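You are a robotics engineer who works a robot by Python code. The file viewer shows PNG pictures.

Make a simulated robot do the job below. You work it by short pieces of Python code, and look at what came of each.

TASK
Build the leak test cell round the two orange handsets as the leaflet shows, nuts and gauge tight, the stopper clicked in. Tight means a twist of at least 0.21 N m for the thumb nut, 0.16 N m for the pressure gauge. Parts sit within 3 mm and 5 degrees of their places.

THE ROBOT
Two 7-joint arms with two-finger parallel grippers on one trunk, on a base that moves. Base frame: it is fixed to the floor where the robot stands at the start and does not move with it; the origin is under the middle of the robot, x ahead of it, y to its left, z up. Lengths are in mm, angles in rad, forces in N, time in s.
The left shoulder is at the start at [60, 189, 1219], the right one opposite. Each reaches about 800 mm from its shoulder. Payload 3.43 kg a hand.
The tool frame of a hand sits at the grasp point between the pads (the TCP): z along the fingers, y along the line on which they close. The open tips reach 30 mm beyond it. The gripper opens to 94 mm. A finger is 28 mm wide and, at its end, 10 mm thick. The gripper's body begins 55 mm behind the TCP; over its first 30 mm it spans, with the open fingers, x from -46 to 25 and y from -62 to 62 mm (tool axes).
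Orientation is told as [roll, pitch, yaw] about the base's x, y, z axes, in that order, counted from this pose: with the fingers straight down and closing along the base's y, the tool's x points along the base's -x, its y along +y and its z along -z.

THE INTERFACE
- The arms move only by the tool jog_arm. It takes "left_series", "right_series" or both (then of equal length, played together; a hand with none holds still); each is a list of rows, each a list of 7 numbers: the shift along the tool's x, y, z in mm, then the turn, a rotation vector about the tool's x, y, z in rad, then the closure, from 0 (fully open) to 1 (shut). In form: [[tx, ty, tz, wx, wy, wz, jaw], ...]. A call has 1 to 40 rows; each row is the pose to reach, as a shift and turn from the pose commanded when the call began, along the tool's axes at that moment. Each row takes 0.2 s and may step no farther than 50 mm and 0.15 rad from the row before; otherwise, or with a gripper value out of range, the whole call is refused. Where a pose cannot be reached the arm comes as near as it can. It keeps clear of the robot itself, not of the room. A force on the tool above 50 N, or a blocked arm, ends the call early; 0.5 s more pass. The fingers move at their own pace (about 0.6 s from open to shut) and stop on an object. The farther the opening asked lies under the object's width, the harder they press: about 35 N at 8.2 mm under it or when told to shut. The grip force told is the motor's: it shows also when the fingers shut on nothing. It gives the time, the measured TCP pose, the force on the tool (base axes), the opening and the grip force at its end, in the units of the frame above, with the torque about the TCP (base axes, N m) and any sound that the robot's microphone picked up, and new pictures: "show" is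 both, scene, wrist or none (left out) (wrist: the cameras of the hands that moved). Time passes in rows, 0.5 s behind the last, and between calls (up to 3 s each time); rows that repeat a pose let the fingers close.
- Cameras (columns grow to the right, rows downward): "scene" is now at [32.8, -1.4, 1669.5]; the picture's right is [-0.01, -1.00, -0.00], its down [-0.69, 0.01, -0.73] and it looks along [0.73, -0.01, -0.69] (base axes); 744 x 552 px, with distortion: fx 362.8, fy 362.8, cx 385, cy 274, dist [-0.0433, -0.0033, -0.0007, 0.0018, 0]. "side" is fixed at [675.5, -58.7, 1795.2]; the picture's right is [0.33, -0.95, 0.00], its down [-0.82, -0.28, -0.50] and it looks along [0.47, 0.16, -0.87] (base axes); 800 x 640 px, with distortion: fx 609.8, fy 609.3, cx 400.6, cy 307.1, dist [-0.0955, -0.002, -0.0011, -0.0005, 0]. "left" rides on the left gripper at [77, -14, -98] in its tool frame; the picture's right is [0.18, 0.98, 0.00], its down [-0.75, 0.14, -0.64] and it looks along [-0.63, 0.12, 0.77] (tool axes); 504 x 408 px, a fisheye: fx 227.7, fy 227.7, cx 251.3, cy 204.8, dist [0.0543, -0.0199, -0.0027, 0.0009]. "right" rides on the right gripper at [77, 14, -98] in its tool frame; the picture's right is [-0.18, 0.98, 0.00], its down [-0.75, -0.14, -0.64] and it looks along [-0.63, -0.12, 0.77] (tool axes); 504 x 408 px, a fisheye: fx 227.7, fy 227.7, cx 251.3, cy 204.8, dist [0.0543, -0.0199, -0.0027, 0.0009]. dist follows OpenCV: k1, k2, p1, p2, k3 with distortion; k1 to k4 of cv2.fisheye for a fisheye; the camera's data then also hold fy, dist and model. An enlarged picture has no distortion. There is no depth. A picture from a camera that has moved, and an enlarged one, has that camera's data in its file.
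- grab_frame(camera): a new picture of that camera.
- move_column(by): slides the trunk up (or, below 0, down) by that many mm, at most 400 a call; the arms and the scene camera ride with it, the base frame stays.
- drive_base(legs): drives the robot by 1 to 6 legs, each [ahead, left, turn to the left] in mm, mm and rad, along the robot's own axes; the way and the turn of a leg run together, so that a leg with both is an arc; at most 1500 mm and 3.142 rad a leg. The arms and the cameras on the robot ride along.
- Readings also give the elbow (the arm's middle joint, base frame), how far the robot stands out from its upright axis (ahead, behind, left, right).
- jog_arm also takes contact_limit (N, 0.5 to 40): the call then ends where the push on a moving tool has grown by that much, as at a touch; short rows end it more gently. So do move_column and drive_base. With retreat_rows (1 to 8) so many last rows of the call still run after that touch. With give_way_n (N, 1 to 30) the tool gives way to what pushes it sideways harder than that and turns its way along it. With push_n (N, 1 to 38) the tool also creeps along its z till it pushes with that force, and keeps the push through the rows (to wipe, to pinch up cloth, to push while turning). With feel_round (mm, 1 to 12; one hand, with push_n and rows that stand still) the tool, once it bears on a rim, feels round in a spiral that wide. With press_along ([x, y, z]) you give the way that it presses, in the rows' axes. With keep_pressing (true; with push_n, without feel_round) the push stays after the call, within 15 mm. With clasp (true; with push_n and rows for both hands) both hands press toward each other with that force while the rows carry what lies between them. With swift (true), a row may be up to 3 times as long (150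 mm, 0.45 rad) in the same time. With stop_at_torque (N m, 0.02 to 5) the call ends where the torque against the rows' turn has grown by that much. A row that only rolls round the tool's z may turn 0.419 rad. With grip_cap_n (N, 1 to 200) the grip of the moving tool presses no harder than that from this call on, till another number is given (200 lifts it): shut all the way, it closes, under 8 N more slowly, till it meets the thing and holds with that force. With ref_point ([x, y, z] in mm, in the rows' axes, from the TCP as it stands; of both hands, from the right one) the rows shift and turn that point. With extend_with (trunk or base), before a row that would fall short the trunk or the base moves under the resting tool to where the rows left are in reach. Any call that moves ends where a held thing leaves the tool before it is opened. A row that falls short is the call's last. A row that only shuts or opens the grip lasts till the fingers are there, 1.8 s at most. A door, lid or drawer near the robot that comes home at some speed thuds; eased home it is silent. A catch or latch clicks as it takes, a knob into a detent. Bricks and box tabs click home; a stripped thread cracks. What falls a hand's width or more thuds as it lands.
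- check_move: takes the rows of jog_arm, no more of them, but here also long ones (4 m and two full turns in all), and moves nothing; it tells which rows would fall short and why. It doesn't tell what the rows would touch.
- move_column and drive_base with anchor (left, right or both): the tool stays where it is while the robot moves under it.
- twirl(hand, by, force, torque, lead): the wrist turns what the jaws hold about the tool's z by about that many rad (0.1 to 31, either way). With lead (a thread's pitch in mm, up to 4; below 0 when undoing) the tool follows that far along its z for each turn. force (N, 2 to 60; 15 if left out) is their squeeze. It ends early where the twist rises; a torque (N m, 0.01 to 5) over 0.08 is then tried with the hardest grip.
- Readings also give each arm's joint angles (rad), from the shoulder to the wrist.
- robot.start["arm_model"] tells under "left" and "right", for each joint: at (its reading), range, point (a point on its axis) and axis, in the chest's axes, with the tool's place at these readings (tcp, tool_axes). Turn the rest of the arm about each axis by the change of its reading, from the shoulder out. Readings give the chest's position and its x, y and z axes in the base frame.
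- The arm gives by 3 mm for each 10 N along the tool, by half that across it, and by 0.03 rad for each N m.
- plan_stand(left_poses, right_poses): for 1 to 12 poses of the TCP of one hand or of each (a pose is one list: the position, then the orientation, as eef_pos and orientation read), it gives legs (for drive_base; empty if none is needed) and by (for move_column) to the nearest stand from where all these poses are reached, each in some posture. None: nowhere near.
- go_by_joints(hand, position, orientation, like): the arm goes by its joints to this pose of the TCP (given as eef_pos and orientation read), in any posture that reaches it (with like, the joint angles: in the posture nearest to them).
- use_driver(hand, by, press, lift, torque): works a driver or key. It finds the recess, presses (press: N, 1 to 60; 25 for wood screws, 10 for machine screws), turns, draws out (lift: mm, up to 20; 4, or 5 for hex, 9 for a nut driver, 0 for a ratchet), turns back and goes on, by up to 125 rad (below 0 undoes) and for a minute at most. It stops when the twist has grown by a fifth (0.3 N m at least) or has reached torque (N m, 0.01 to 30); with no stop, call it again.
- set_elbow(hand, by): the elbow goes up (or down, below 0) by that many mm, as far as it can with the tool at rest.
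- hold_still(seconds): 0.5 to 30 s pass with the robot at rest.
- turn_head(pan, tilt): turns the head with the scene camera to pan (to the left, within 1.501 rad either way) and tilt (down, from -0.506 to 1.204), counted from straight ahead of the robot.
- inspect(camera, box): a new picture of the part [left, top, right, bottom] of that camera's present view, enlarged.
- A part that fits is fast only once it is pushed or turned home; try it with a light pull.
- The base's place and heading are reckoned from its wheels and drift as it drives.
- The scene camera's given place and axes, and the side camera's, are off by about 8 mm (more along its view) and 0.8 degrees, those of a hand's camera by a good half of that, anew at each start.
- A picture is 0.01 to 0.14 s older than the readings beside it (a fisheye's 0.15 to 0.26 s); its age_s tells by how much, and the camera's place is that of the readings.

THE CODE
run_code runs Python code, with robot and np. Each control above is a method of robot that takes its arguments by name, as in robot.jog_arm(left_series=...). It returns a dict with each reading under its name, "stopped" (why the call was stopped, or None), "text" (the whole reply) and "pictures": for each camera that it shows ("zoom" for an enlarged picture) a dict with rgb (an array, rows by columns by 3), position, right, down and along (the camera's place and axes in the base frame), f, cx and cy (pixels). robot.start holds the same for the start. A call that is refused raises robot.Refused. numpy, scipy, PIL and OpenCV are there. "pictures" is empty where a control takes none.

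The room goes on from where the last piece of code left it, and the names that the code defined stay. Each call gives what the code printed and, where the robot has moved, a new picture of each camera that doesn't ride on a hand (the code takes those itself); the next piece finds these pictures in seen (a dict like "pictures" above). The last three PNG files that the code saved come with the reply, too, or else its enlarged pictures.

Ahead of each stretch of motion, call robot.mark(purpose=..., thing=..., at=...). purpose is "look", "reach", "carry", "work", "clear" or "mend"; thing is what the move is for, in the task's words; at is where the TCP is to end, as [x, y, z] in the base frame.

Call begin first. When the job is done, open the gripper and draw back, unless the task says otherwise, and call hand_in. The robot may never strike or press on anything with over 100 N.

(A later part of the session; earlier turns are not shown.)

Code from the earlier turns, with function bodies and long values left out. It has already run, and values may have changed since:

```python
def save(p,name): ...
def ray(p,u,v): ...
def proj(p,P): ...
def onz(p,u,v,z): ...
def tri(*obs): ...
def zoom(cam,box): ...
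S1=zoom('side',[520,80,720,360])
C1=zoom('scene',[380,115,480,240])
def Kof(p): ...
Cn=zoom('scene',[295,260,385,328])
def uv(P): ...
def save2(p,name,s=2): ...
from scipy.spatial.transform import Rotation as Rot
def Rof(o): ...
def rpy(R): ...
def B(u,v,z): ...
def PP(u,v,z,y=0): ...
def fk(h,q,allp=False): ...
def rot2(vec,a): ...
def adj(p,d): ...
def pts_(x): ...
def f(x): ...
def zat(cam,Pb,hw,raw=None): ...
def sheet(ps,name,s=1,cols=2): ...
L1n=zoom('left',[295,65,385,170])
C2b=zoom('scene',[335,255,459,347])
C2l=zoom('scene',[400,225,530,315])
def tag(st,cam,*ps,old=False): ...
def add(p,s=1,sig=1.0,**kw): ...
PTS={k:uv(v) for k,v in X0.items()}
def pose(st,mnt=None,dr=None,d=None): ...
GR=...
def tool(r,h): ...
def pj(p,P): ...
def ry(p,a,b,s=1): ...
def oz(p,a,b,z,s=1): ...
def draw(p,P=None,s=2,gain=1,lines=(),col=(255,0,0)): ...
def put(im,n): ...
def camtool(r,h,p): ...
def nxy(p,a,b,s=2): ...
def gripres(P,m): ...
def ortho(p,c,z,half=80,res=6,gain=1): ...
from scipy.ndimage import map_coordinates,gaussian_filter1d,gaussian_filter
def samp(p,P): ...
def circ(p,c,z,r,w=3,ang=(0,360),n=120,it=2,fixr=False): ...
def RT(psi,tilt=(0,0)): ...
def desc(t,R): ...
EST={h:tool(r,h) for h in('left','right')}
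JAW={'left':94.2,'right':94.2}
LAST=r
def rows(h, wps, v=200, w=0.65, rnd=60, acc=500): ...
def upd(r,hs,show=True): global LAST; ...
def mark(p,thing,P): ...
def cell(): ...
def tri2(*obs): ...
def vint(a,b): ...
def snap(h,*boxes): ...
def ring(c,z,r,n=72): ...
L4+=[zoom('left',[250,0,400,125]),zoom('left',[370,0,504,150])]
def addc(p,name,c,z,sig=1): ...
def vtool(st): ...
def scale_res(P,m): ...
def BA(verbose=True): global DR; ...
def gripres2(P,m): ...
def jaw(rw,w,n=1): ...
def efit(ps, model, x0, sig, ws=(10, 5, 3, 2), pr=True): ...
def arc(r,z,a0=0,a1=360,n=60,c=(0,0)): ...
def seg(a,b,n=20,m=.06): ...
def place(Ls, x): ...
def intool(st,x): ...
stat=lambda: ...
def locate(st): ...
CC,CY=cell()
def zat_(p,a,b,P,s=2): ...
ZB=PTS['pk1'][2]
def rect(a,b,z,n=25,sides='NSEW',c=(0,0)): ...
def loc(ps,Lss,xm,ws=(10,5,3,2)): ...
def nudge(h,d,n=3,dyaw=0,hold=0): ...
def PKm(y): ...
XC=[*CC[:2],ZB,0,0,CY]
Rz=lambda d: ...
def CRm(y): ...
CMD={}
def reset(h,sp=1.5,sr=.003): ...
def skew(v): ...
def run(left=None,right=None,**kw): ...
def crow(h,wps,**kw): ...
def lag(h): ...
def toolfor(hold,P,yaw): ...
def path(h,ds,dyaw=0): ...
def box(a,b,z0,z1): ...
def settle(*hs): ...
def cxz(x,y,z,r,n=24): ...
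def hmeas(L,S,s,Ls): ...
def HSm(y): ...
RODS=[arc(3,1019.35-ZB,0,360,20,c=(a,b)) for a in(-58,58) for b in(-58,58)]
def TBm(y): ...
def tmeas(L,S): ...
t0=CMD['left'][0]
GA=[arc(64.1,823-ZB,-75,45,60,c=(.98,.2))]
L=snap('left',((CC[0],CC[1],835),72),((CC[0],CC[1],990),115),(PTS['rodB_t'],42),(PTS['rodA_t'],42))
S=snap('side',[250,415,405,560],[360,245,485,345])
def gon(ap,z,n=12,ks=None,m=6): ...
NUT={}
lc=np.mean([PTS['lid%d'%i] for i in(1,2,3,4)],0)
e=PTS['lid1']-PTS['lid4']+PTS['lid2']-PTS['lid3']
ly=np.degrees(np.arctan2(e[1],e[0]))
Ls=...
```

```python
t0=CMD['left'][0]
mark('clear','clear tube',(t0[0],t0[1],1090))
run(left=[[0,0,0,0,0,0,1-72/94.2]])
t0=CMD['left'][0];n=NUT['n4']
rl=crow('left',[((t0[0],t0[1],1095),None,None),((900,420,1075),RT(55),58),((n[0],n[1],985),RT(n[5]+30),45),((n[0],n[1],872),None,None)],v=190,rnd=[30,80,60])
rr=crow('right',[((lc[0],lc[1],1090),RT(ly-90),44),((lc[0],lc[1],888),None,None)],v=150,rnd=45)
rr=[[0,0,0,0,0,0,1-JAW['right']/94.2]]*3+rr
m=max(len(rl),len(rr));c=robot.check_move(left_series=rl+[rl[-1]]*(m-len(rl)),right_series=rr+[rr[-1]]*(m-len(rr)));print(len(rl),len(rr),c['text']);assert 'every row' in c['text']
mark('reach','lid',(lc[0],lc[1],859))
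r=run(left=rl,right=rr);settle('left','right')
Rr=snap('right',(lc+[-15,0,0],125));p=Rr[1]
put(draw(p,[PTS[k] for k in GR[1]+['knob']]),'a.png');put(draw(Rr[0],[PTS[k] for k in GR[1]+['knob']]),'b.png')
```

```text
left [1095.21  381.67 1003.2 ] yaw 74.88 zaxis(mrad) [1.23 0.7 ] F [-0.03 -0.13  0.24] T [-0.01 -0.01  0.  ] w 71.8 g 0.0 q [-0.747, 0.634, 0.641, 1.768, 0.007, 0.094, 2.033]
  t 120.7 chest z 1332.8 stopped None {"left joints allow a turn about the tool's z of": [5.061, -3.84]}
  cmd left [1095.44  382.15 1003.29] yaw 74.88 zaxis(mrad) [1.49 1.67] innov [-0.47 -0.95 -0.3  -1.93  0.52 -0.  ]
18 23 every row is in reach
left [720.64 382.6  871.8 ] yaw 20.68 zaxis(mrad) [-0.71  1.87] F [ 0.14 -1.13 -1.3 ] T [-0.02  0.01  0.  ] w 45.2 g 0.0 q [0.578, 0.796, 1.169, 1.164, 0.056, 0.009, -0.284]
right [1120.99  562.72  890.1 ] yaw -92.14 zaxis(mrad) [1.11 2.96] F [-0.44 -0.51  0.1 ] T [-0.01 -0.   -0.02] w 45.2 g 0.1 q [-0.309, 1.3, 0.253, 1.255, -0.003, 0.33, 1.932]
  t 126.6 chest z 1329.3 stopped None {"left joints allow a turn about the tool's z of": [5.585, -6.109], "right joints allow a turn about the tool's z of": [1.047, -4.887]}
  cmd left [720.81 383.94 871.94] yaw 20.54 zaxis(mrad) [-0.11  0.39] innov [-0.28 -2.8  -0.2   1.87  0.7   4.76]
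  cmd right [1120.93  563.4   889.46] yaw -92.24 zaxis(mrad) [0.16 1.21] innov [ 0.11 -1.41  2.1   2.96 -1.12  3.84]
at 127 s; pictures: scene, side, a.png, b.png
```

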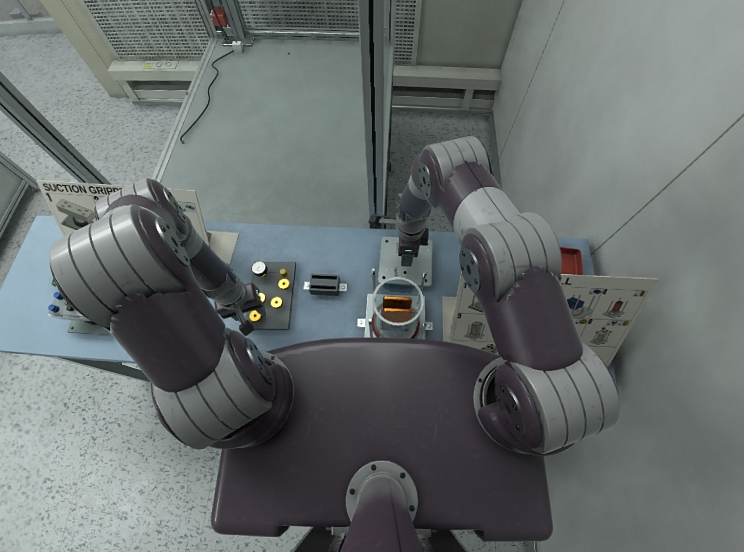

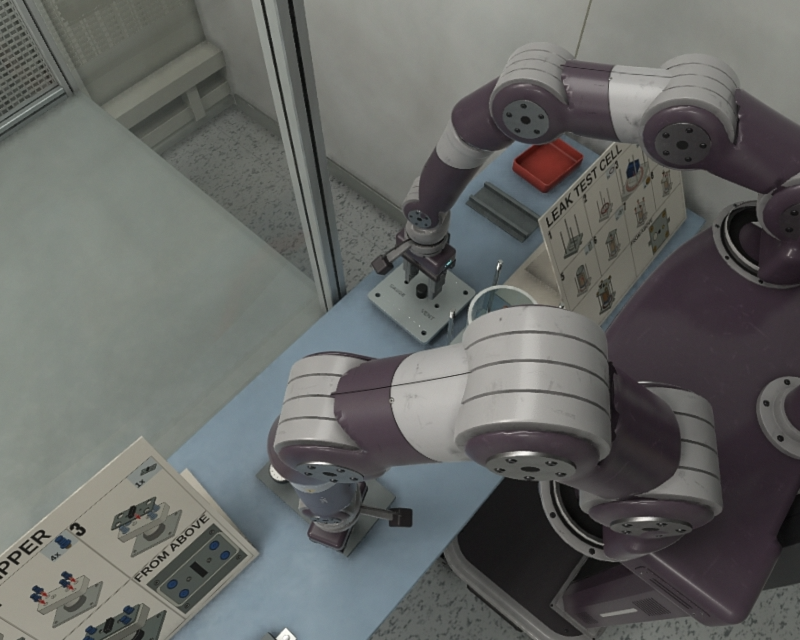

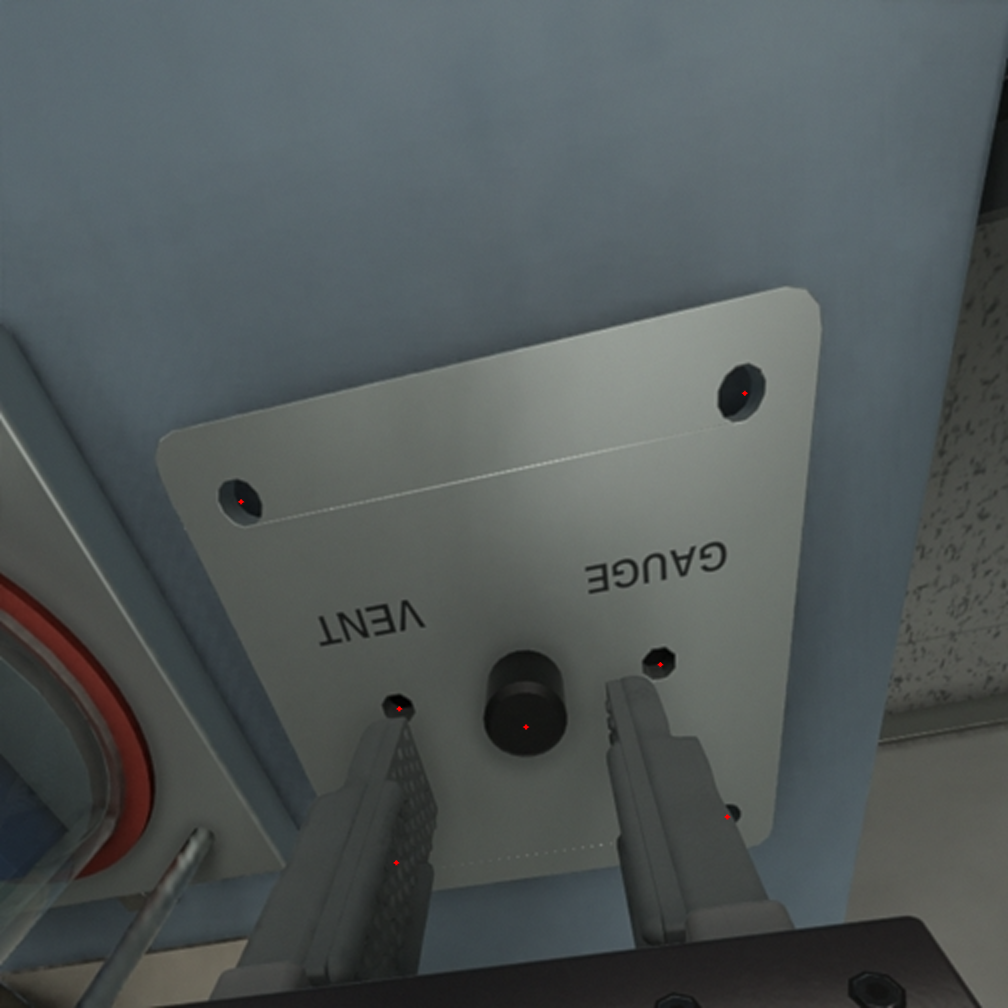

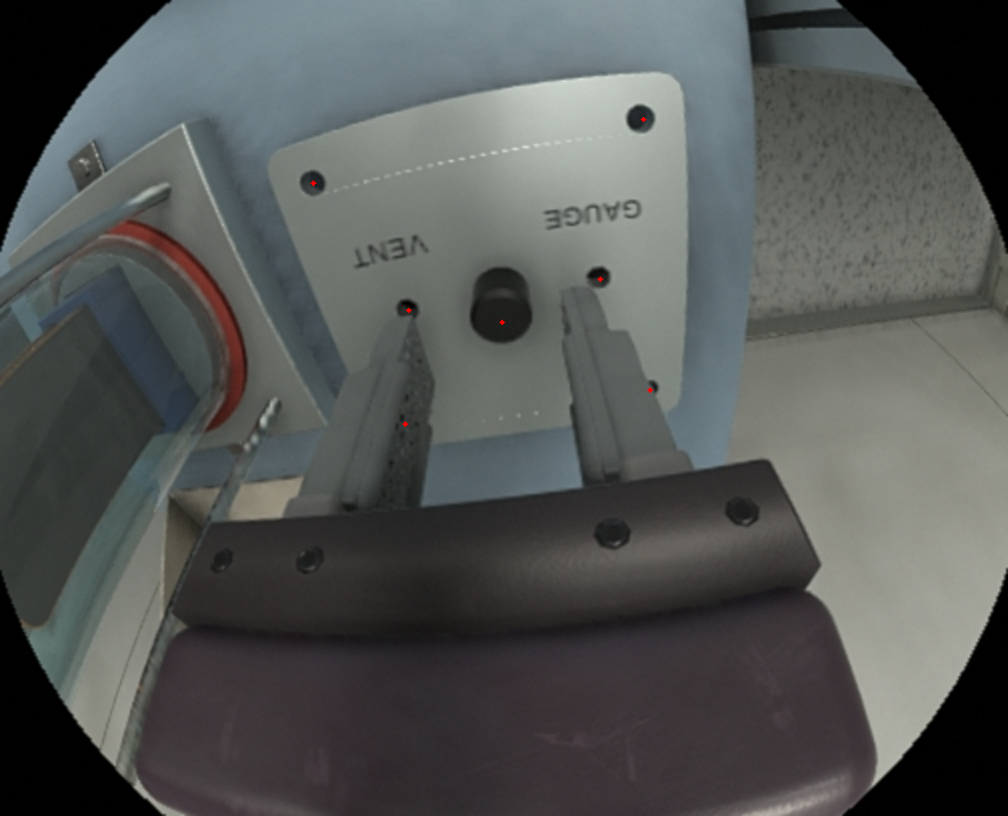

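```python
def LDm(y): return [arc(y[0],0,n=24,c=(a,-58)) for a in(-58,58)]+[arc(y[1],0,n=24,c=(a,0)) for a in(-38,38)]+[seg((-62,-y[2],0),(62,-y[2],0),25),seg((-y[2],-62,0),(-y[2],30,0),25),seg((y[2],-62,0),(y[2],30,0),25)]
y=efit([p],lambda y:[place(LDm(y[6:]),y[:6])],[*lc,0,0,ly-90,5,4.4,72],[2,2,2,3,3,.3,.5,.5,1],ws=(6,4,2));LD=LDm(y[6:])
d=y[:3]+[0,0,33]-vtool(p['st'])[0];print(d,desc(*vtool(p['st'])))
t0=CMD['right'][0]
rw=crow('right',[(t0+[d[0],d[1],-12],RT(ly-90),None),(t0+d,None,36)],v=50,rnd=5)
r=run(right=jaw(jaw(rw,27),0,2));settle('right')
Rr=snap('right',(lc+[-15,0,0],140));p=Rr[1]
x=efit([p],lambda x:[place(LD[:2]+LD[4:],x)],y[:6],[2,2,2,3,3,.5],ws=(8,4,2));HL=intool(p['st'],x);print(HL)
put(draw(p,lines=place(LD,x)),'a.png')
```

```text
fit [1120.98  563.67  825.5    -2.63   -2.11  -92.31    4.91    4.56   73.84] +- [0.04 0.05 0.12 1.86 1.96 0.03 0.03 0.05 0.05] med 0.1 inl 0.97 n 171 171
[ -0.2    2.43 -31.01] [1121.17  561.23  889.51] yaw -92.03 zaxis(mrad) [1.66 0.32]
right [1119.42  564.67  856.  ] yaw -92.48 zaxis(mrad) [ 0.78 -5.04] F [-0.02  0.08  0.12] T [-0.02 -0.17  0.01] w 21.6 g 34.7 q [-0.304, 1.428, 0.227, 1.134, 0.003, 0.354, 1.929]
  t 129.5 chest z 1329.3 stopped None {"right joints allow a turn about the tool's z of": [1.047, -4.887]}
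  cmd right [1120.32  565.3   857.42] yaw -92.40 zaxis(mrad) [ 0.26 -1.8 ] innov [-1.31 -1.17 -2.44 -5.04 -0.79 -2.17]
  fit [1121.33  565.6   826.66   -3.33   -2.46  -92.35] +- [0.03 0.08 0.09 2.08 1.81 0.03] med 0.1 inl 1.0 n 123 123
(array([ 0.67,  0.03, 30.46]), array([[-0., -1.,  0.],
       [-1.,  0., -0.],
       [ 0., -0., -1.]]))
at 130 s; pictures: scene, side, a.png
```

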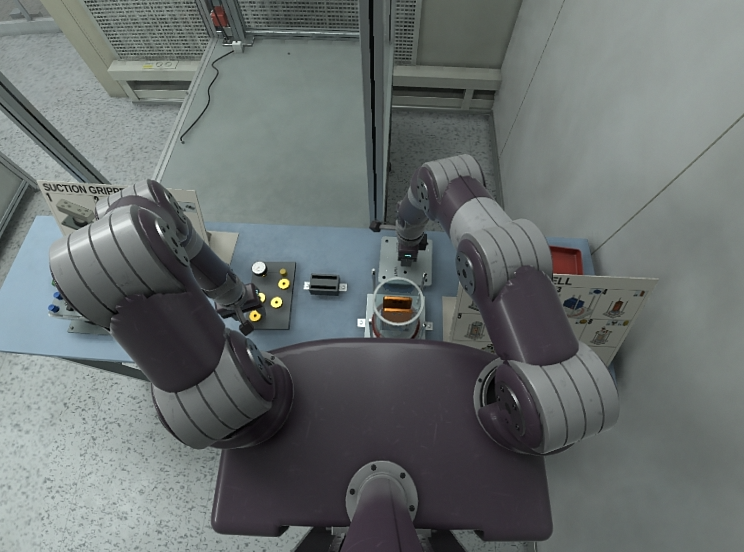

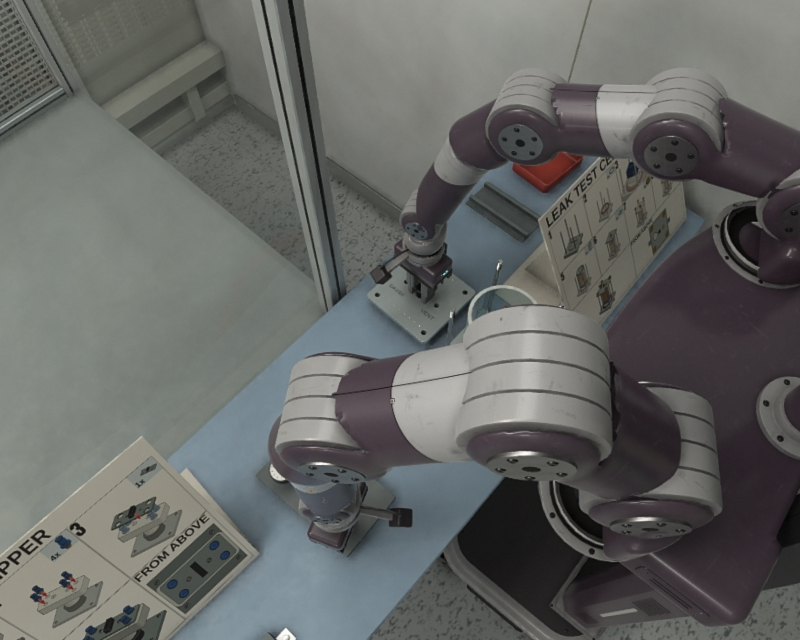

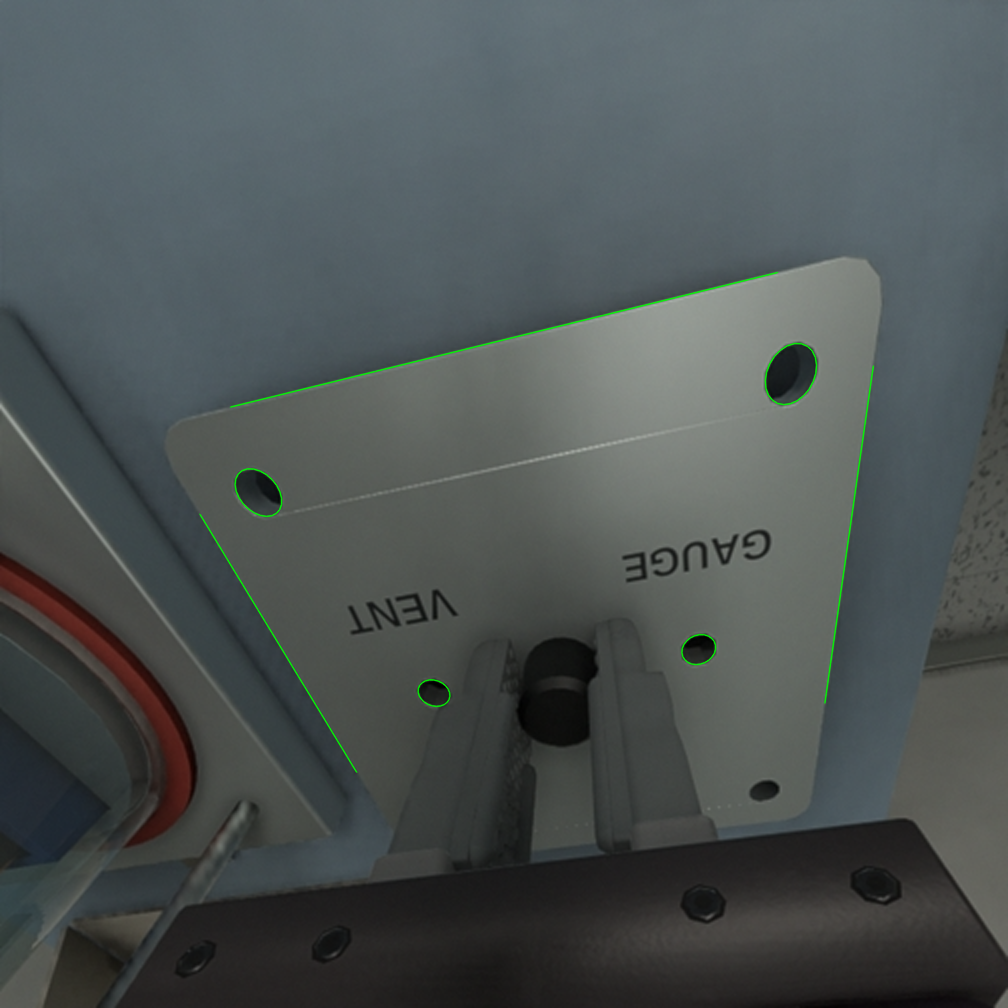

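```python
tt,Rt=toolfor(HL,(CC[0],CC[1],1036),CY);print(desc(tt,Rt));t0=CMD['right'][0]
mark('carry','lid',(tt[0],tt[1],1030))
rw=crow('right',[((t0[0],t0[1],900),None,None),((t0[0],t0[1]-5,1105),RT(-35),None),((tt[0],tt[1],1105),Rt,None),(tt,None,None)],v=120,w=.5,rnd=[15,45,20],acc=250)
c=robot.check_move(right_series=rw);print(len(rw),c['text']);assert 'every row' in c['text']
r=run(right=rw);settle('right');print(LAST['right_mean force'])
def lsnap(z): return snap('right',((CC[0],CC[1]-15,z),140),((*PTS['rodC_t'][:2],z),42),((*PTS['rodB_t'][:2],z),42),((900,480,820),60))
Rr=lsnap(1036);p=Rr[1];t,R=vtool(p['st'])
x=efit([p],lambda x:[place(LD,x)],[*(t+R@HL[0]),0,0,CY],[2,2,2,10,10,1],ws=(8,4,2));HL2=intool(p['st'],x);print(HL2[0],Rot.from_matrix(HL2[1]@HL[1].T).as_rotvec()*1000)
put(draw(Rr[0],stat()),'a.png');put(np.hstack([draw(q,s=1,lines=place(RODS,XC)+place(LD[:2],x)) for q in Rr[2:4]]),'b.png')
S=snap('side',[420,240,570,360]);put(draw(S[1],s=1,lines=place(RODS,XC)+place(LD+[arc(4.9,0,c=(a,58)) for a in(-58,58)],x)),'c.png')
```

```text
[1094.58  382.58 1066.46] yaw -1.12 zaxis(mrad) [ 3.23 -0.98]
23 every row is in reach
right [1093.9   382.75 1065.2 ] yaw -1.21 zaxis(mrad) [ 3.94 -3.08] F [ 0.25 -0.33 -6.3 ] T [-0.01  0.03  0.  ] w 21.6 g 35.0 q [-0.6, 0.478, 0.49, 2.072, -0.026, 0.106, 0.661]
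  t 135.1 chest z 1333.0 stopped None {"right joints allow a turn about the tool's z of": [2.269, -3.665]}
  cmd right [1094.32  382.67 1066.1 ] yaw -1.15 zaxis(mrad) [ 3.54 -1.17] innov [-0.68  0.17 -1.26 -2.09 -0.71 -1.53]
[-0.06, 0.0, -6.7]
  fit [1095.58  383.52 1033.6    -4.46   -4.1    -1.07] +- [0.06 0.03 0.07 1.99 1.91 0.04] med 0.19 inl 0.94 n 171 171
[ 0.37 -0.01 30.57] [ 0.62  1.01 -0.17]
at 136 s; pictures: scene, side, a.png, b.png, c.png
```

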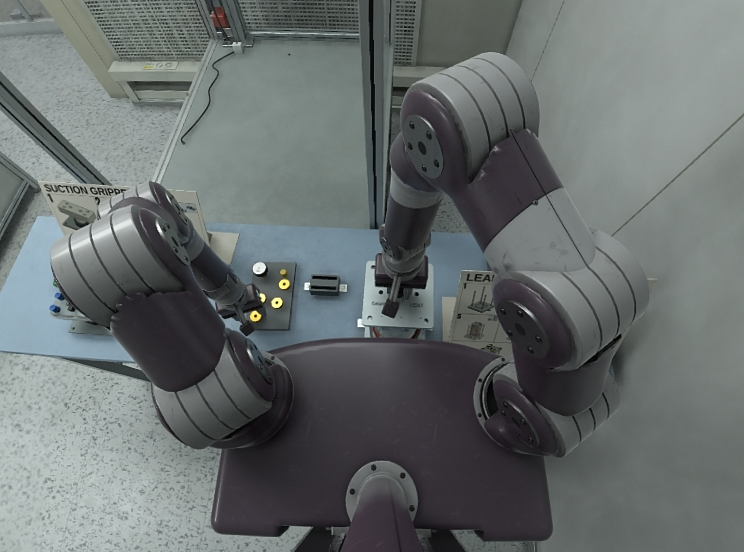

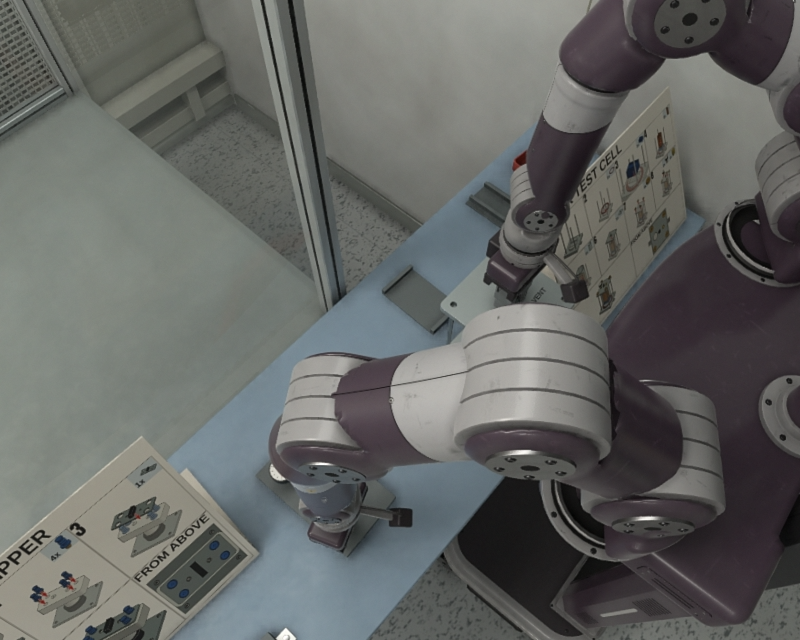

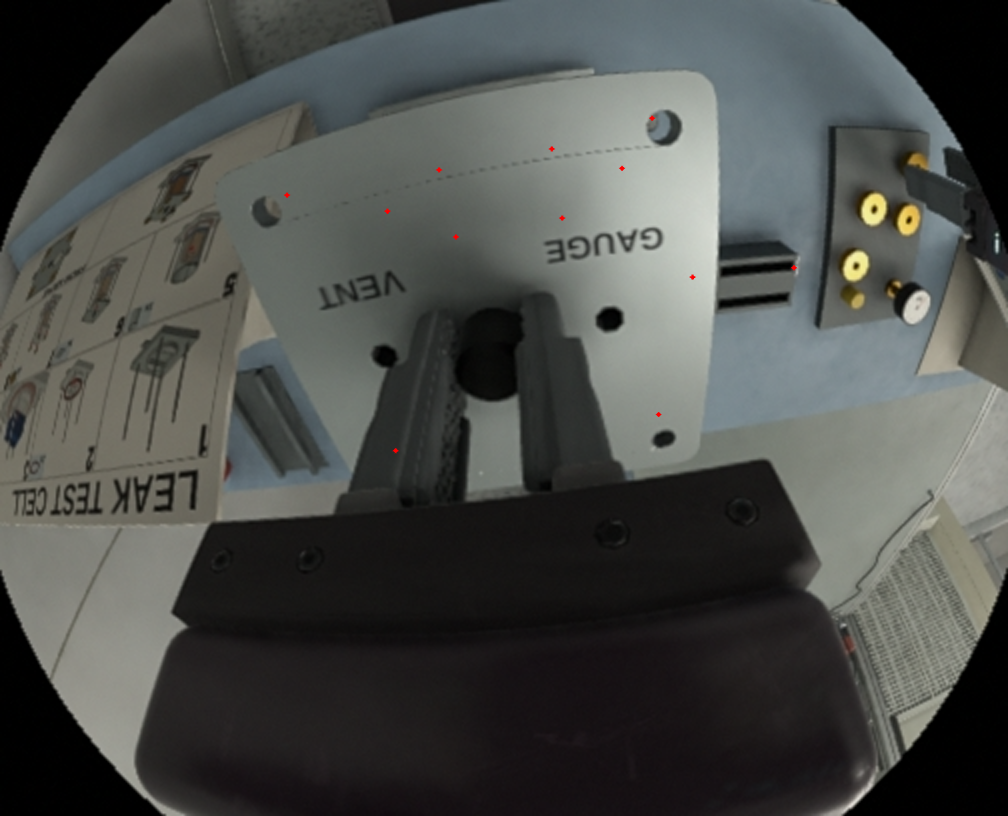

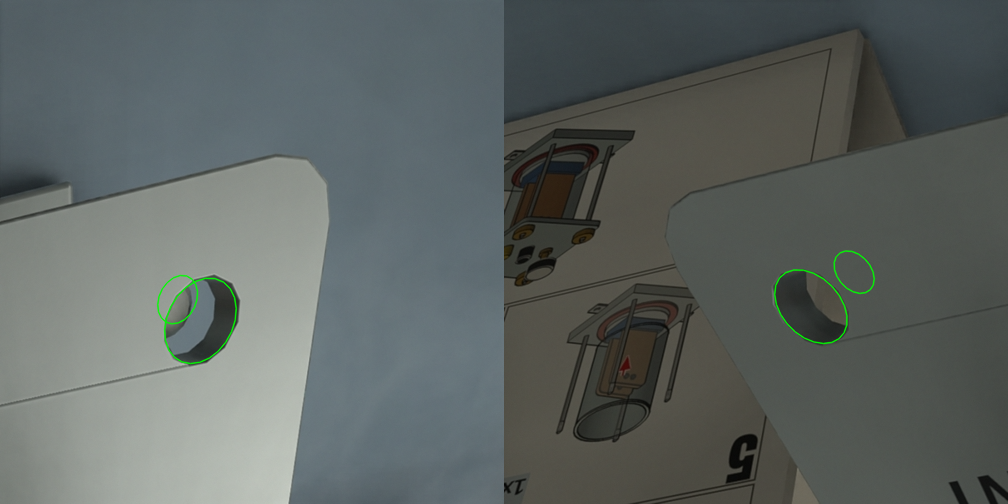

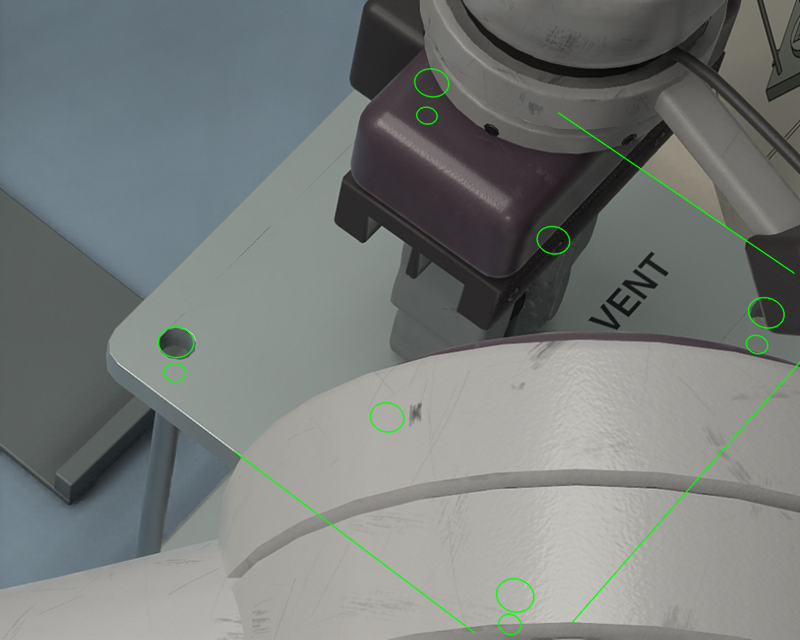

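```python
C=snap('scene',[345,250,469,342],[240,250,364,342]);S2=snap('side',[520,170,650,274])
q=zoom('right',[40,190,135,275]);q['st']=Rr[0]['st'];Rr.append(q);q=zoom('right',[400,55,480,170]);q['st']=Rr[0]['st'];Rr.append(q)
put(draw(C[1],stat()+[PTS['lf0']],lines=place(RODS,XC)),'a.png');put(np.hstack([draw(Rr[5],[PTS['lf0']],s=1,gain=1.6),draw(Rr[6],[NUT[k][:3] for k in NUT],s=1)]),'b.png');put(draw(S2[1],[PTS['lf0']],s=1,gain=1.5),'c.png')
```

```text
at 136 s; pictures: a.png, b.png, c.png
```

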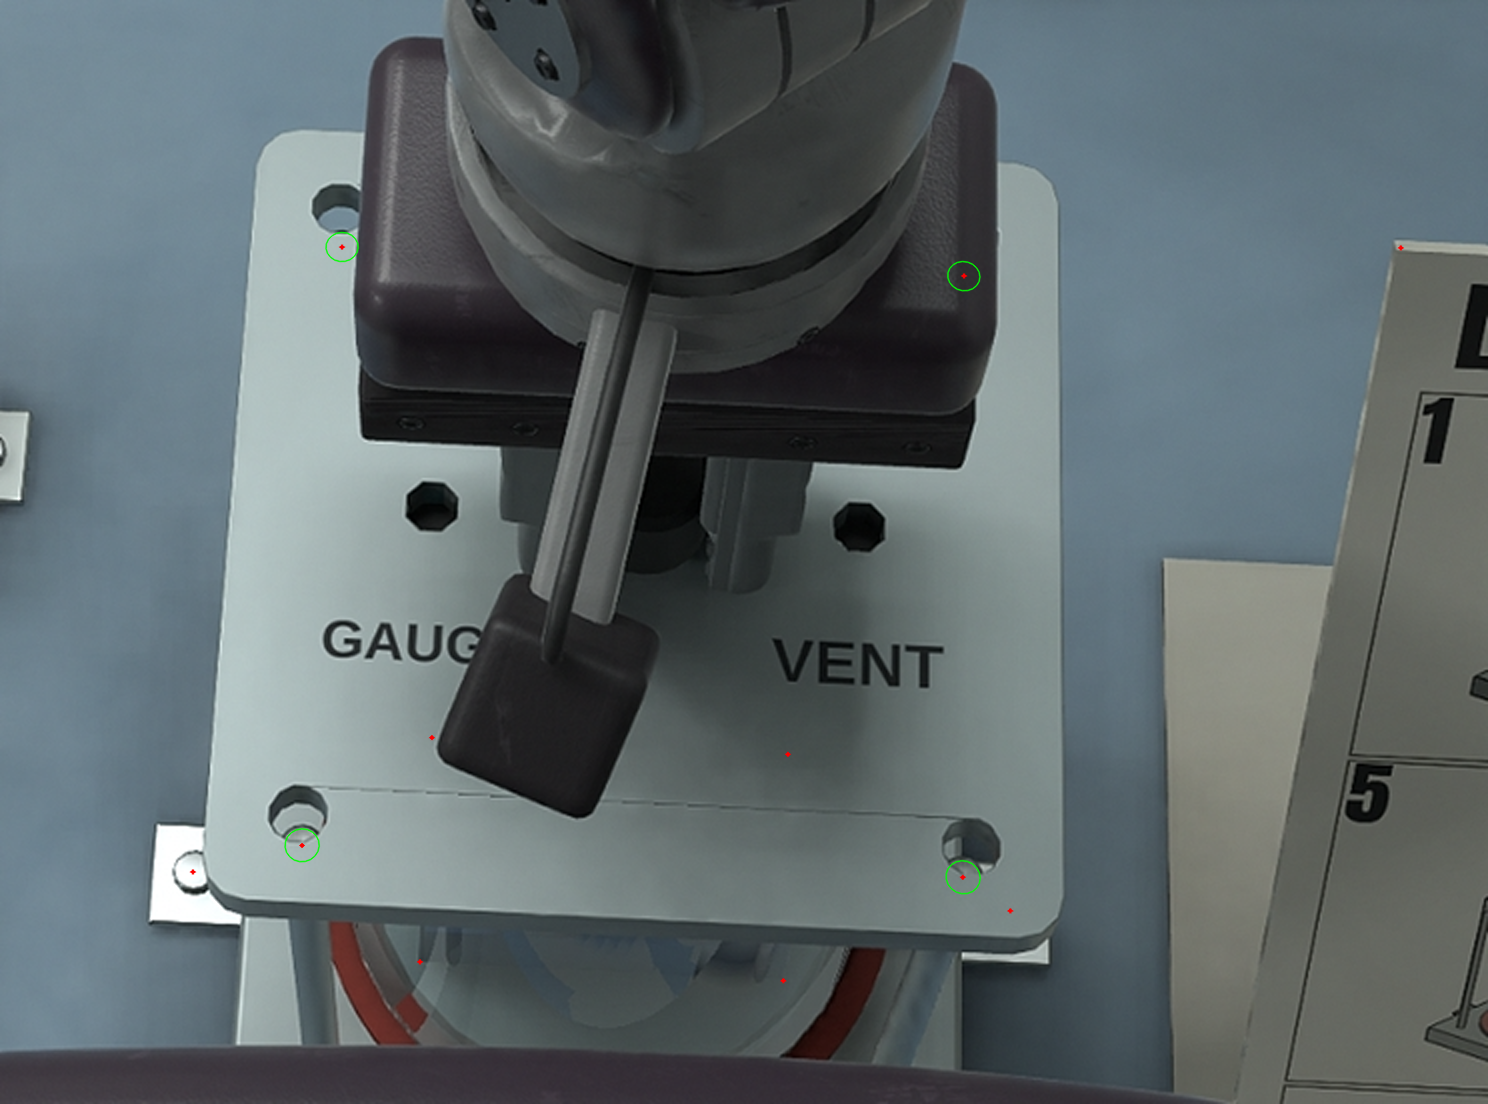

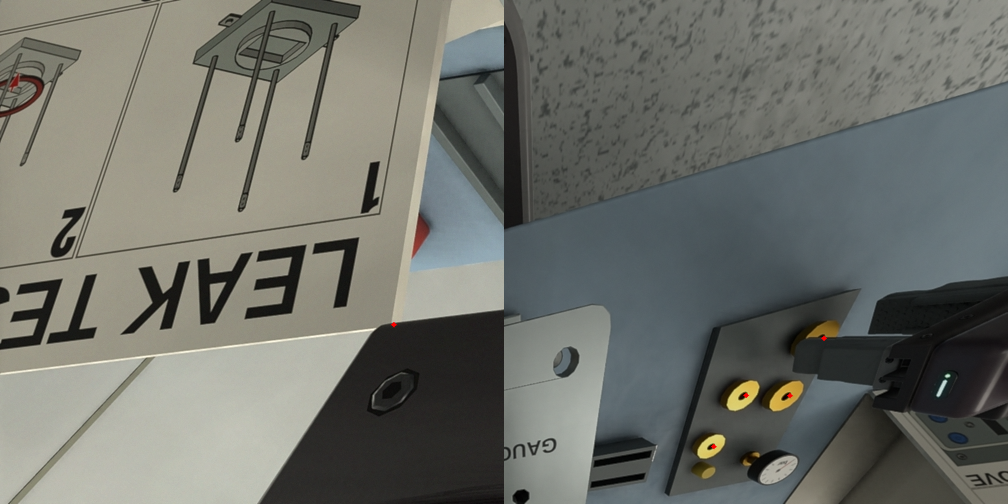

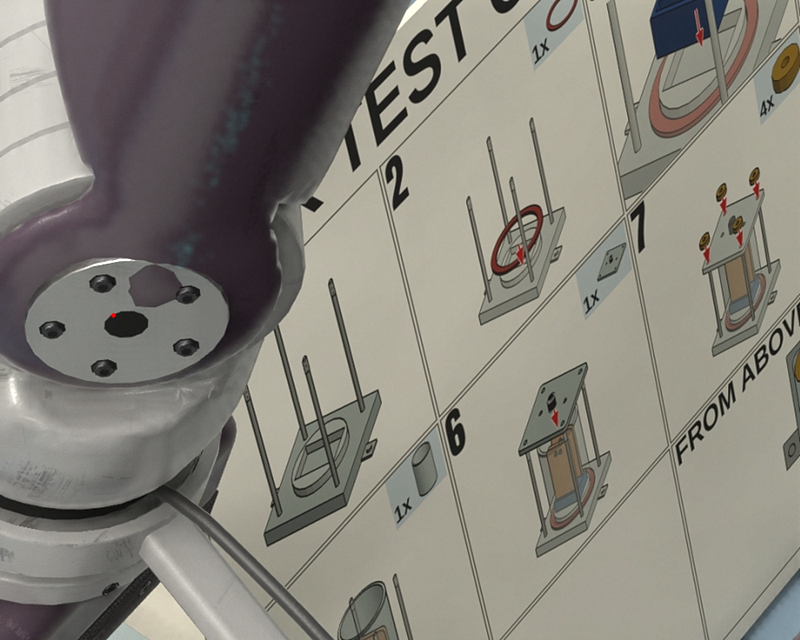

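```python
PTS['fr1'],e_=tri2((C2l,362,342.5),(S1,227,358.5),(C1,267,247));print(PTS['fr1'],e_)
PTS['foot']=oz(C2b,641.5,245.5,802)
add(C[1],2,bscr=(193,871.5),fr1=(1420,392.5),foot=(1163,559));locate(C[0]['st'])
LS=[arc(4.91,0,n=24,c=(a,-58)) for a in(-58,58)]+[arc(4.91,0,80,280,16,c=(-58,58))]+LD[2:4]+[seg((-73.84,-62,0),(-73.84,62,0),25),seg((73.84,-62,0),(73.84,62,0),25)]
LSd=[arc(4.91,0,n=24,c=(-58,58)),seg((-62,73.84,0),(20,73.84,0),25)]
xl=efit([C[1],S[1]],lambda x:[place(LS,x),place(LSd,x)],x,[2,2,2,3,3,.4],ws=(6,4,2));print(xl[:2]-CC[:2],xl[5]-CY)
im=draw(C[1],s=8,lines=place(RODS,XC)+place([arc(4,1018.35-ZB,c=(a,-58)) for a in(-58,58)],XC));im0=draw(C[1],s=8)
put(np.vstack([np.hstack([i[3080:3520,980:1420],i[3220:3660,3660:4100]]) for i in(im0,im)]),'a.png')
add(Rr[5],fr1=(380,213));add(Rr[6],n1=(207,446),n2=(239,395),n3=(283,395));locate(Rr[0]['st']);t,R=EST['right'];print(t+R@HL2[0],desc(t,R@HL2[1]))
put(draw(Rr[2],s=4,lines=place(RODS+[arc(4,1018.35-ZB,c=(-58,-58))],XC))[1000:1600,500:1100],'b.png')
```

```text
[1232.27  408.54 1039.45] [0.9, 1.3, 0.5]
S63 d [-1.17 -1.25 -1.02  1.41 -0.6  -1.56] res [-0.  -0.1 -0.3  0.5  0.4 -0.4]
  fit [1094.14  382.16 1035.02    0.39    0.59   -1.12] +- [0.03 0.05 0.15 1.36 2.03 0.04] med 0.49 inl 0.65 n 211 211
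[-0.49  0.27] -0.14526046890688138
R61 d [-1.01 -1.09  0.99  0.72  1.74 -2.24] res [-0.1 -0.1  0.4 -0.   0.3 -0.  -0.3  0.3]
[1094.36  382.96 1065.17] yaw -1.36 zaxis(mrad) [ 4.98 -3.73]
[1094.5   382.48 1034.6 ] [1094.36  382.96 1065.17] yaw 88.80 zaxis(mrad) [-2.35  3.75]
at 136 s; pictures: a.png, b.png
```

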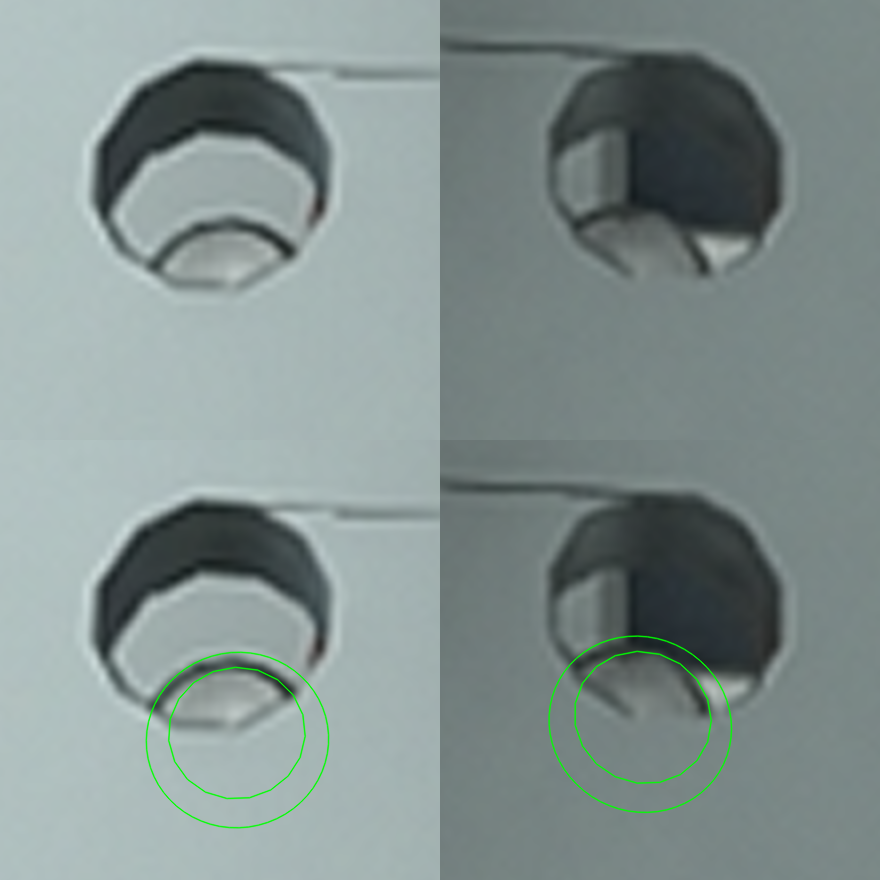

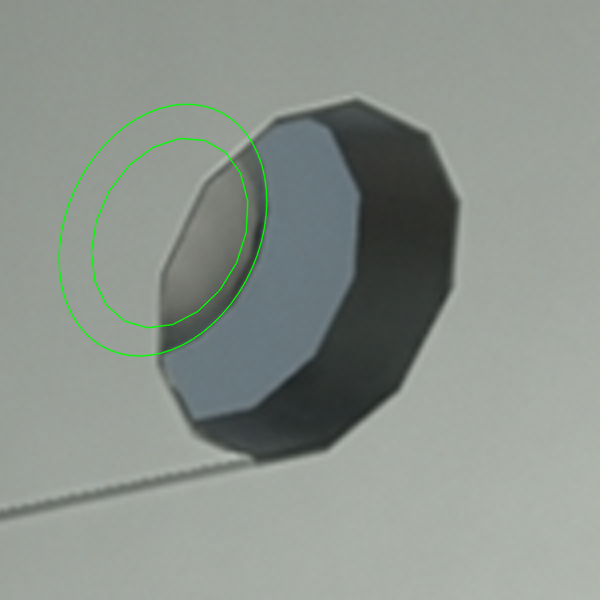

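```python
r=run(right=path('right',[(.2,-.35,-z) for z in(1.5,3.5,5.5,7.5,10,13.5,17.5,21.5,25,28,31,33.5,35.5,37,38.5,40,41.5)],dyaw=0.08),contact_limit=10);settle('right');print(LAST['right_mean force'],desc(*EST['right']))
t,R=EST['right'];c=t+R@HL2[0]
Rr=lsnap(c[2]);S=snap('side',[420,260,570,380])
put(draw(Rr[1],stat()),'a.png');put(np.hstack([draw(q,s=1,lines=place(RODS,XC)) for q in Rr[2:4]]),'b.png');save(S[1],'c.png')
```

```text
right [1094.89  383.49 1029.  ] yaw -1.21 zaxis(mrad) [ 3.94 -3.08] F [-0.59 -0.14 -6.4 ] T [ 0.    0.   -0.03] w 21.6 g 34.7 q [-0.597, 0.569, 0.555, 1.991, -0.082, 0.031, 0.714]
  t 139.5 chest z 1332.9 stopped stopped in row 17 (right hand): the force on the tool changed by as much as was asked; the commanded pose now lies on the row's line, as far along as the tool got {"right joints allow a turn about the tool's z of": [5.236, -6.283], 'stopped in row 17 (right hand)': "the force on the tool changed by as much as was asked; the commanded pose now lies on the row's line, as far along as the tool got"}
[-0.22, -0.25, -6.73] [1095.02  383.43 1029.1 ] yaw -1.15 zaxis(mrad) [ 7.94 -3.16]
at 140 s; pictures: scene, side, a.png, b.png, c.png
```

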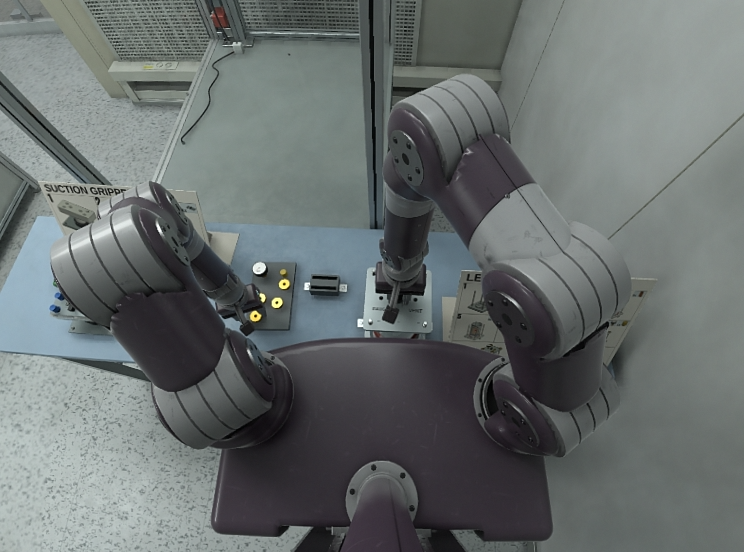

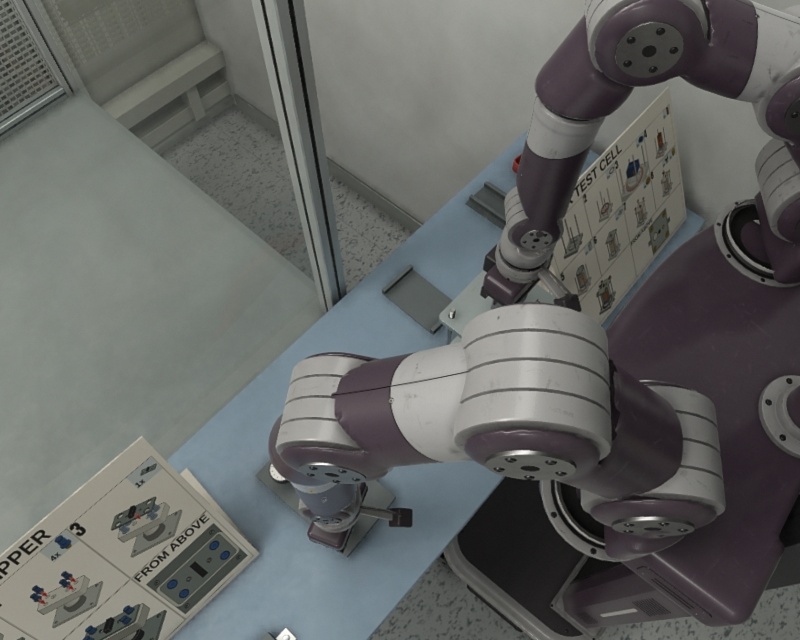

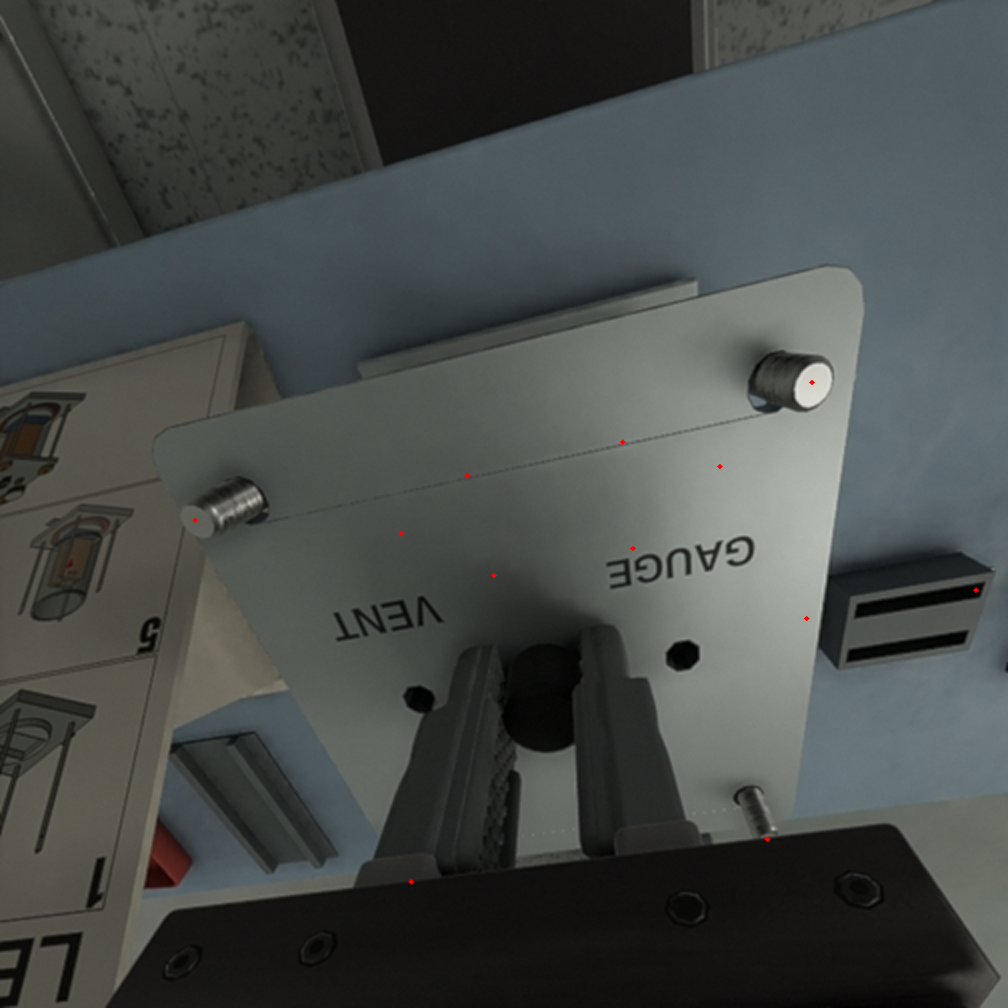

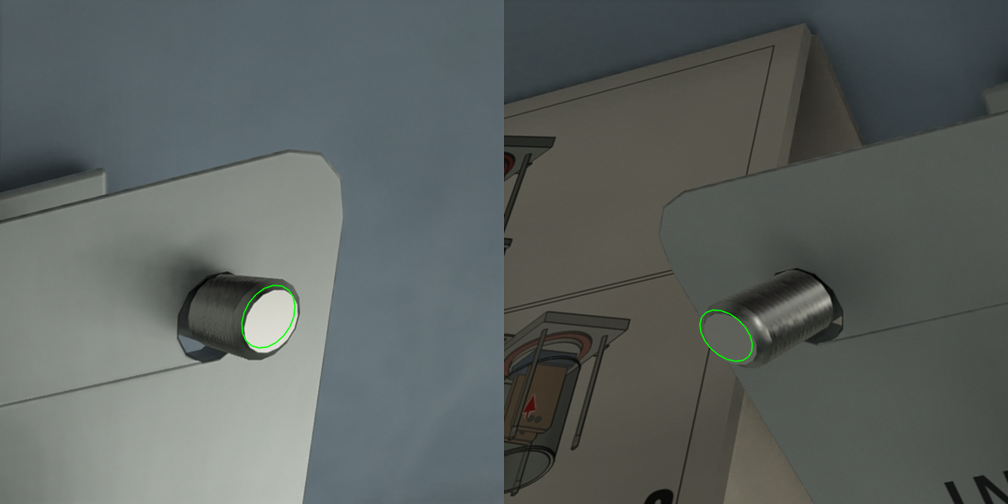

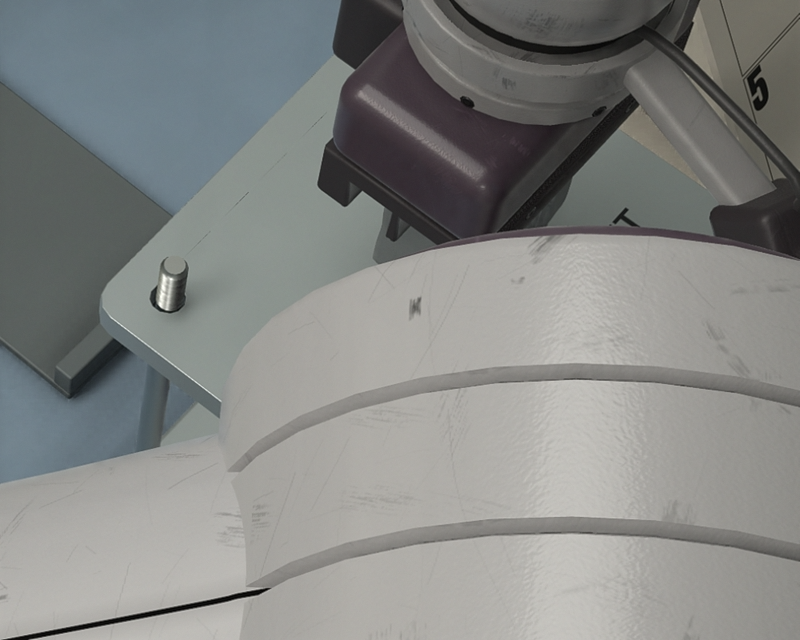

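```python
r=run(right=path('right',[(0,0,-.6),(0,0,-1.2)]))
mark('clear','lid',(1290,520,1130))
run(right=[[0,0,0,0,0,0,1-40/94.2]])
t0=CMD['right'][0]
r=run(right=crow('right',[((t0[0],t0[1],1135),None,None),((1310,520,1140),RT(0),None)],v=170,rnd=40));settle('left')
C=snap('scene',[340,255,464,347]);loc([C[1]],[RODS],XC,ws=(6,3,2))
LS=[LD[2],LD[3],seg((-73.84,-62,0),(-73.84,62,0),25),seg((73.84,-62,0),(73.84,62,0),25),seg((-62,73.84,0),(62,73.84,0),25)]
S=snap('side',[420,260,570,380])
XL=efit([C[1],S[1]],lambda x:[place(LS,x),place([LS[4],LS[3][8:]],x)],[*CC[:2],999.3,0,0,CY],[2,2,2,3,3,.4],ws=(6,4,2))
put(draw(C[1],s=1,lines=place(LS,XL)),'a.png')
n=NUT['n4'];L=snap('left',(n[:3],45));put(draw(L[1],lines=place(gon(14.6,0),n[:6])),'b.png')
```

```text
right [1095.41  383.27 1028.8 ] yaw -1.21 zaxis(mrad) [ 2.98 -1.06] F [-2.63 -2.28 -0.7 ] T [-0.21  0.37  0.1 ] w 21.6 g 34.8 q [-0.595, 0.565, 0.564, 1.988, -0.091, 0.026, 0.721]
  t 140.7 chest z 1333.1 stopped None {"right joints allow a turn about the tool's z of": [5.236, -6.283]}
  cmd right [1095.15  383.38 1028.49] yaw -1.21 zaxis(mrad) [ 3.46 -2.07] innov [ 0.52 -0.22  1.    2.02  0.96 -0.  ]
right [1094.91  383.71 1029.  ] yaw -1.32 zaxis(mrad) [ 4.98 -1.12] F [-0.11 -0.31 -1.45] T [ 0.01  0.   -0.01] w 39.4 g 0.1 q [-0.597, 0.555, 0.579, 1.976, -0.105, 0.033, 0.738]
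  t 141.7 chest z 1333.0 stopped None {"right joints allow a turn about the tool's z of": [5.236, -6.283]}
  cmd right [1095.07  383.49 1028.7 ] yaw -1.25 zaxis(mrad) [ 3.97 -1.75] innov [-0.25  0.33  0.51  0.96 -1.52 -2.  ]
right [1310.28  520.44 1139.4 ] yaw -0.12 zaxis(mrad) [-3.   -0.99] F [ 0.49 -0.66 -0.3 ] T [-0.02  0.03 -0.01] w 39.4 g 0.1 q [0.159, 0.471, 0.316, 1.833, 0.01, 0.524, -0.154]
  t 144.5 chest z 1332.8 stopped None {"right joints allow a turn about the tool's z of": [3.142, -2.793]}
  cmd right [1310.19  520.07 1139.65] yaw -0.03 zaxis(mrad) [-0.89 -0.37] innov [ 0.28  0.44 -0.6  -1.    3.   -2.1 ]
  fit [1094.57  382.07  832.02    0.36   -0.02   -0.97] +- [0.26 0.33 0.32 1.36 1.41 0.03] med 0.11 inl 1.0 n 80 80
  fit [1095.22  382.7   998.64    1.     -3.59   -1.03] +- [0.03 0.07 0.15 1.67 1.86 0.04] med 0.26 inl 0.86 n 165 165
at 145 s; pictures: scene, side, a.png, b.png
```

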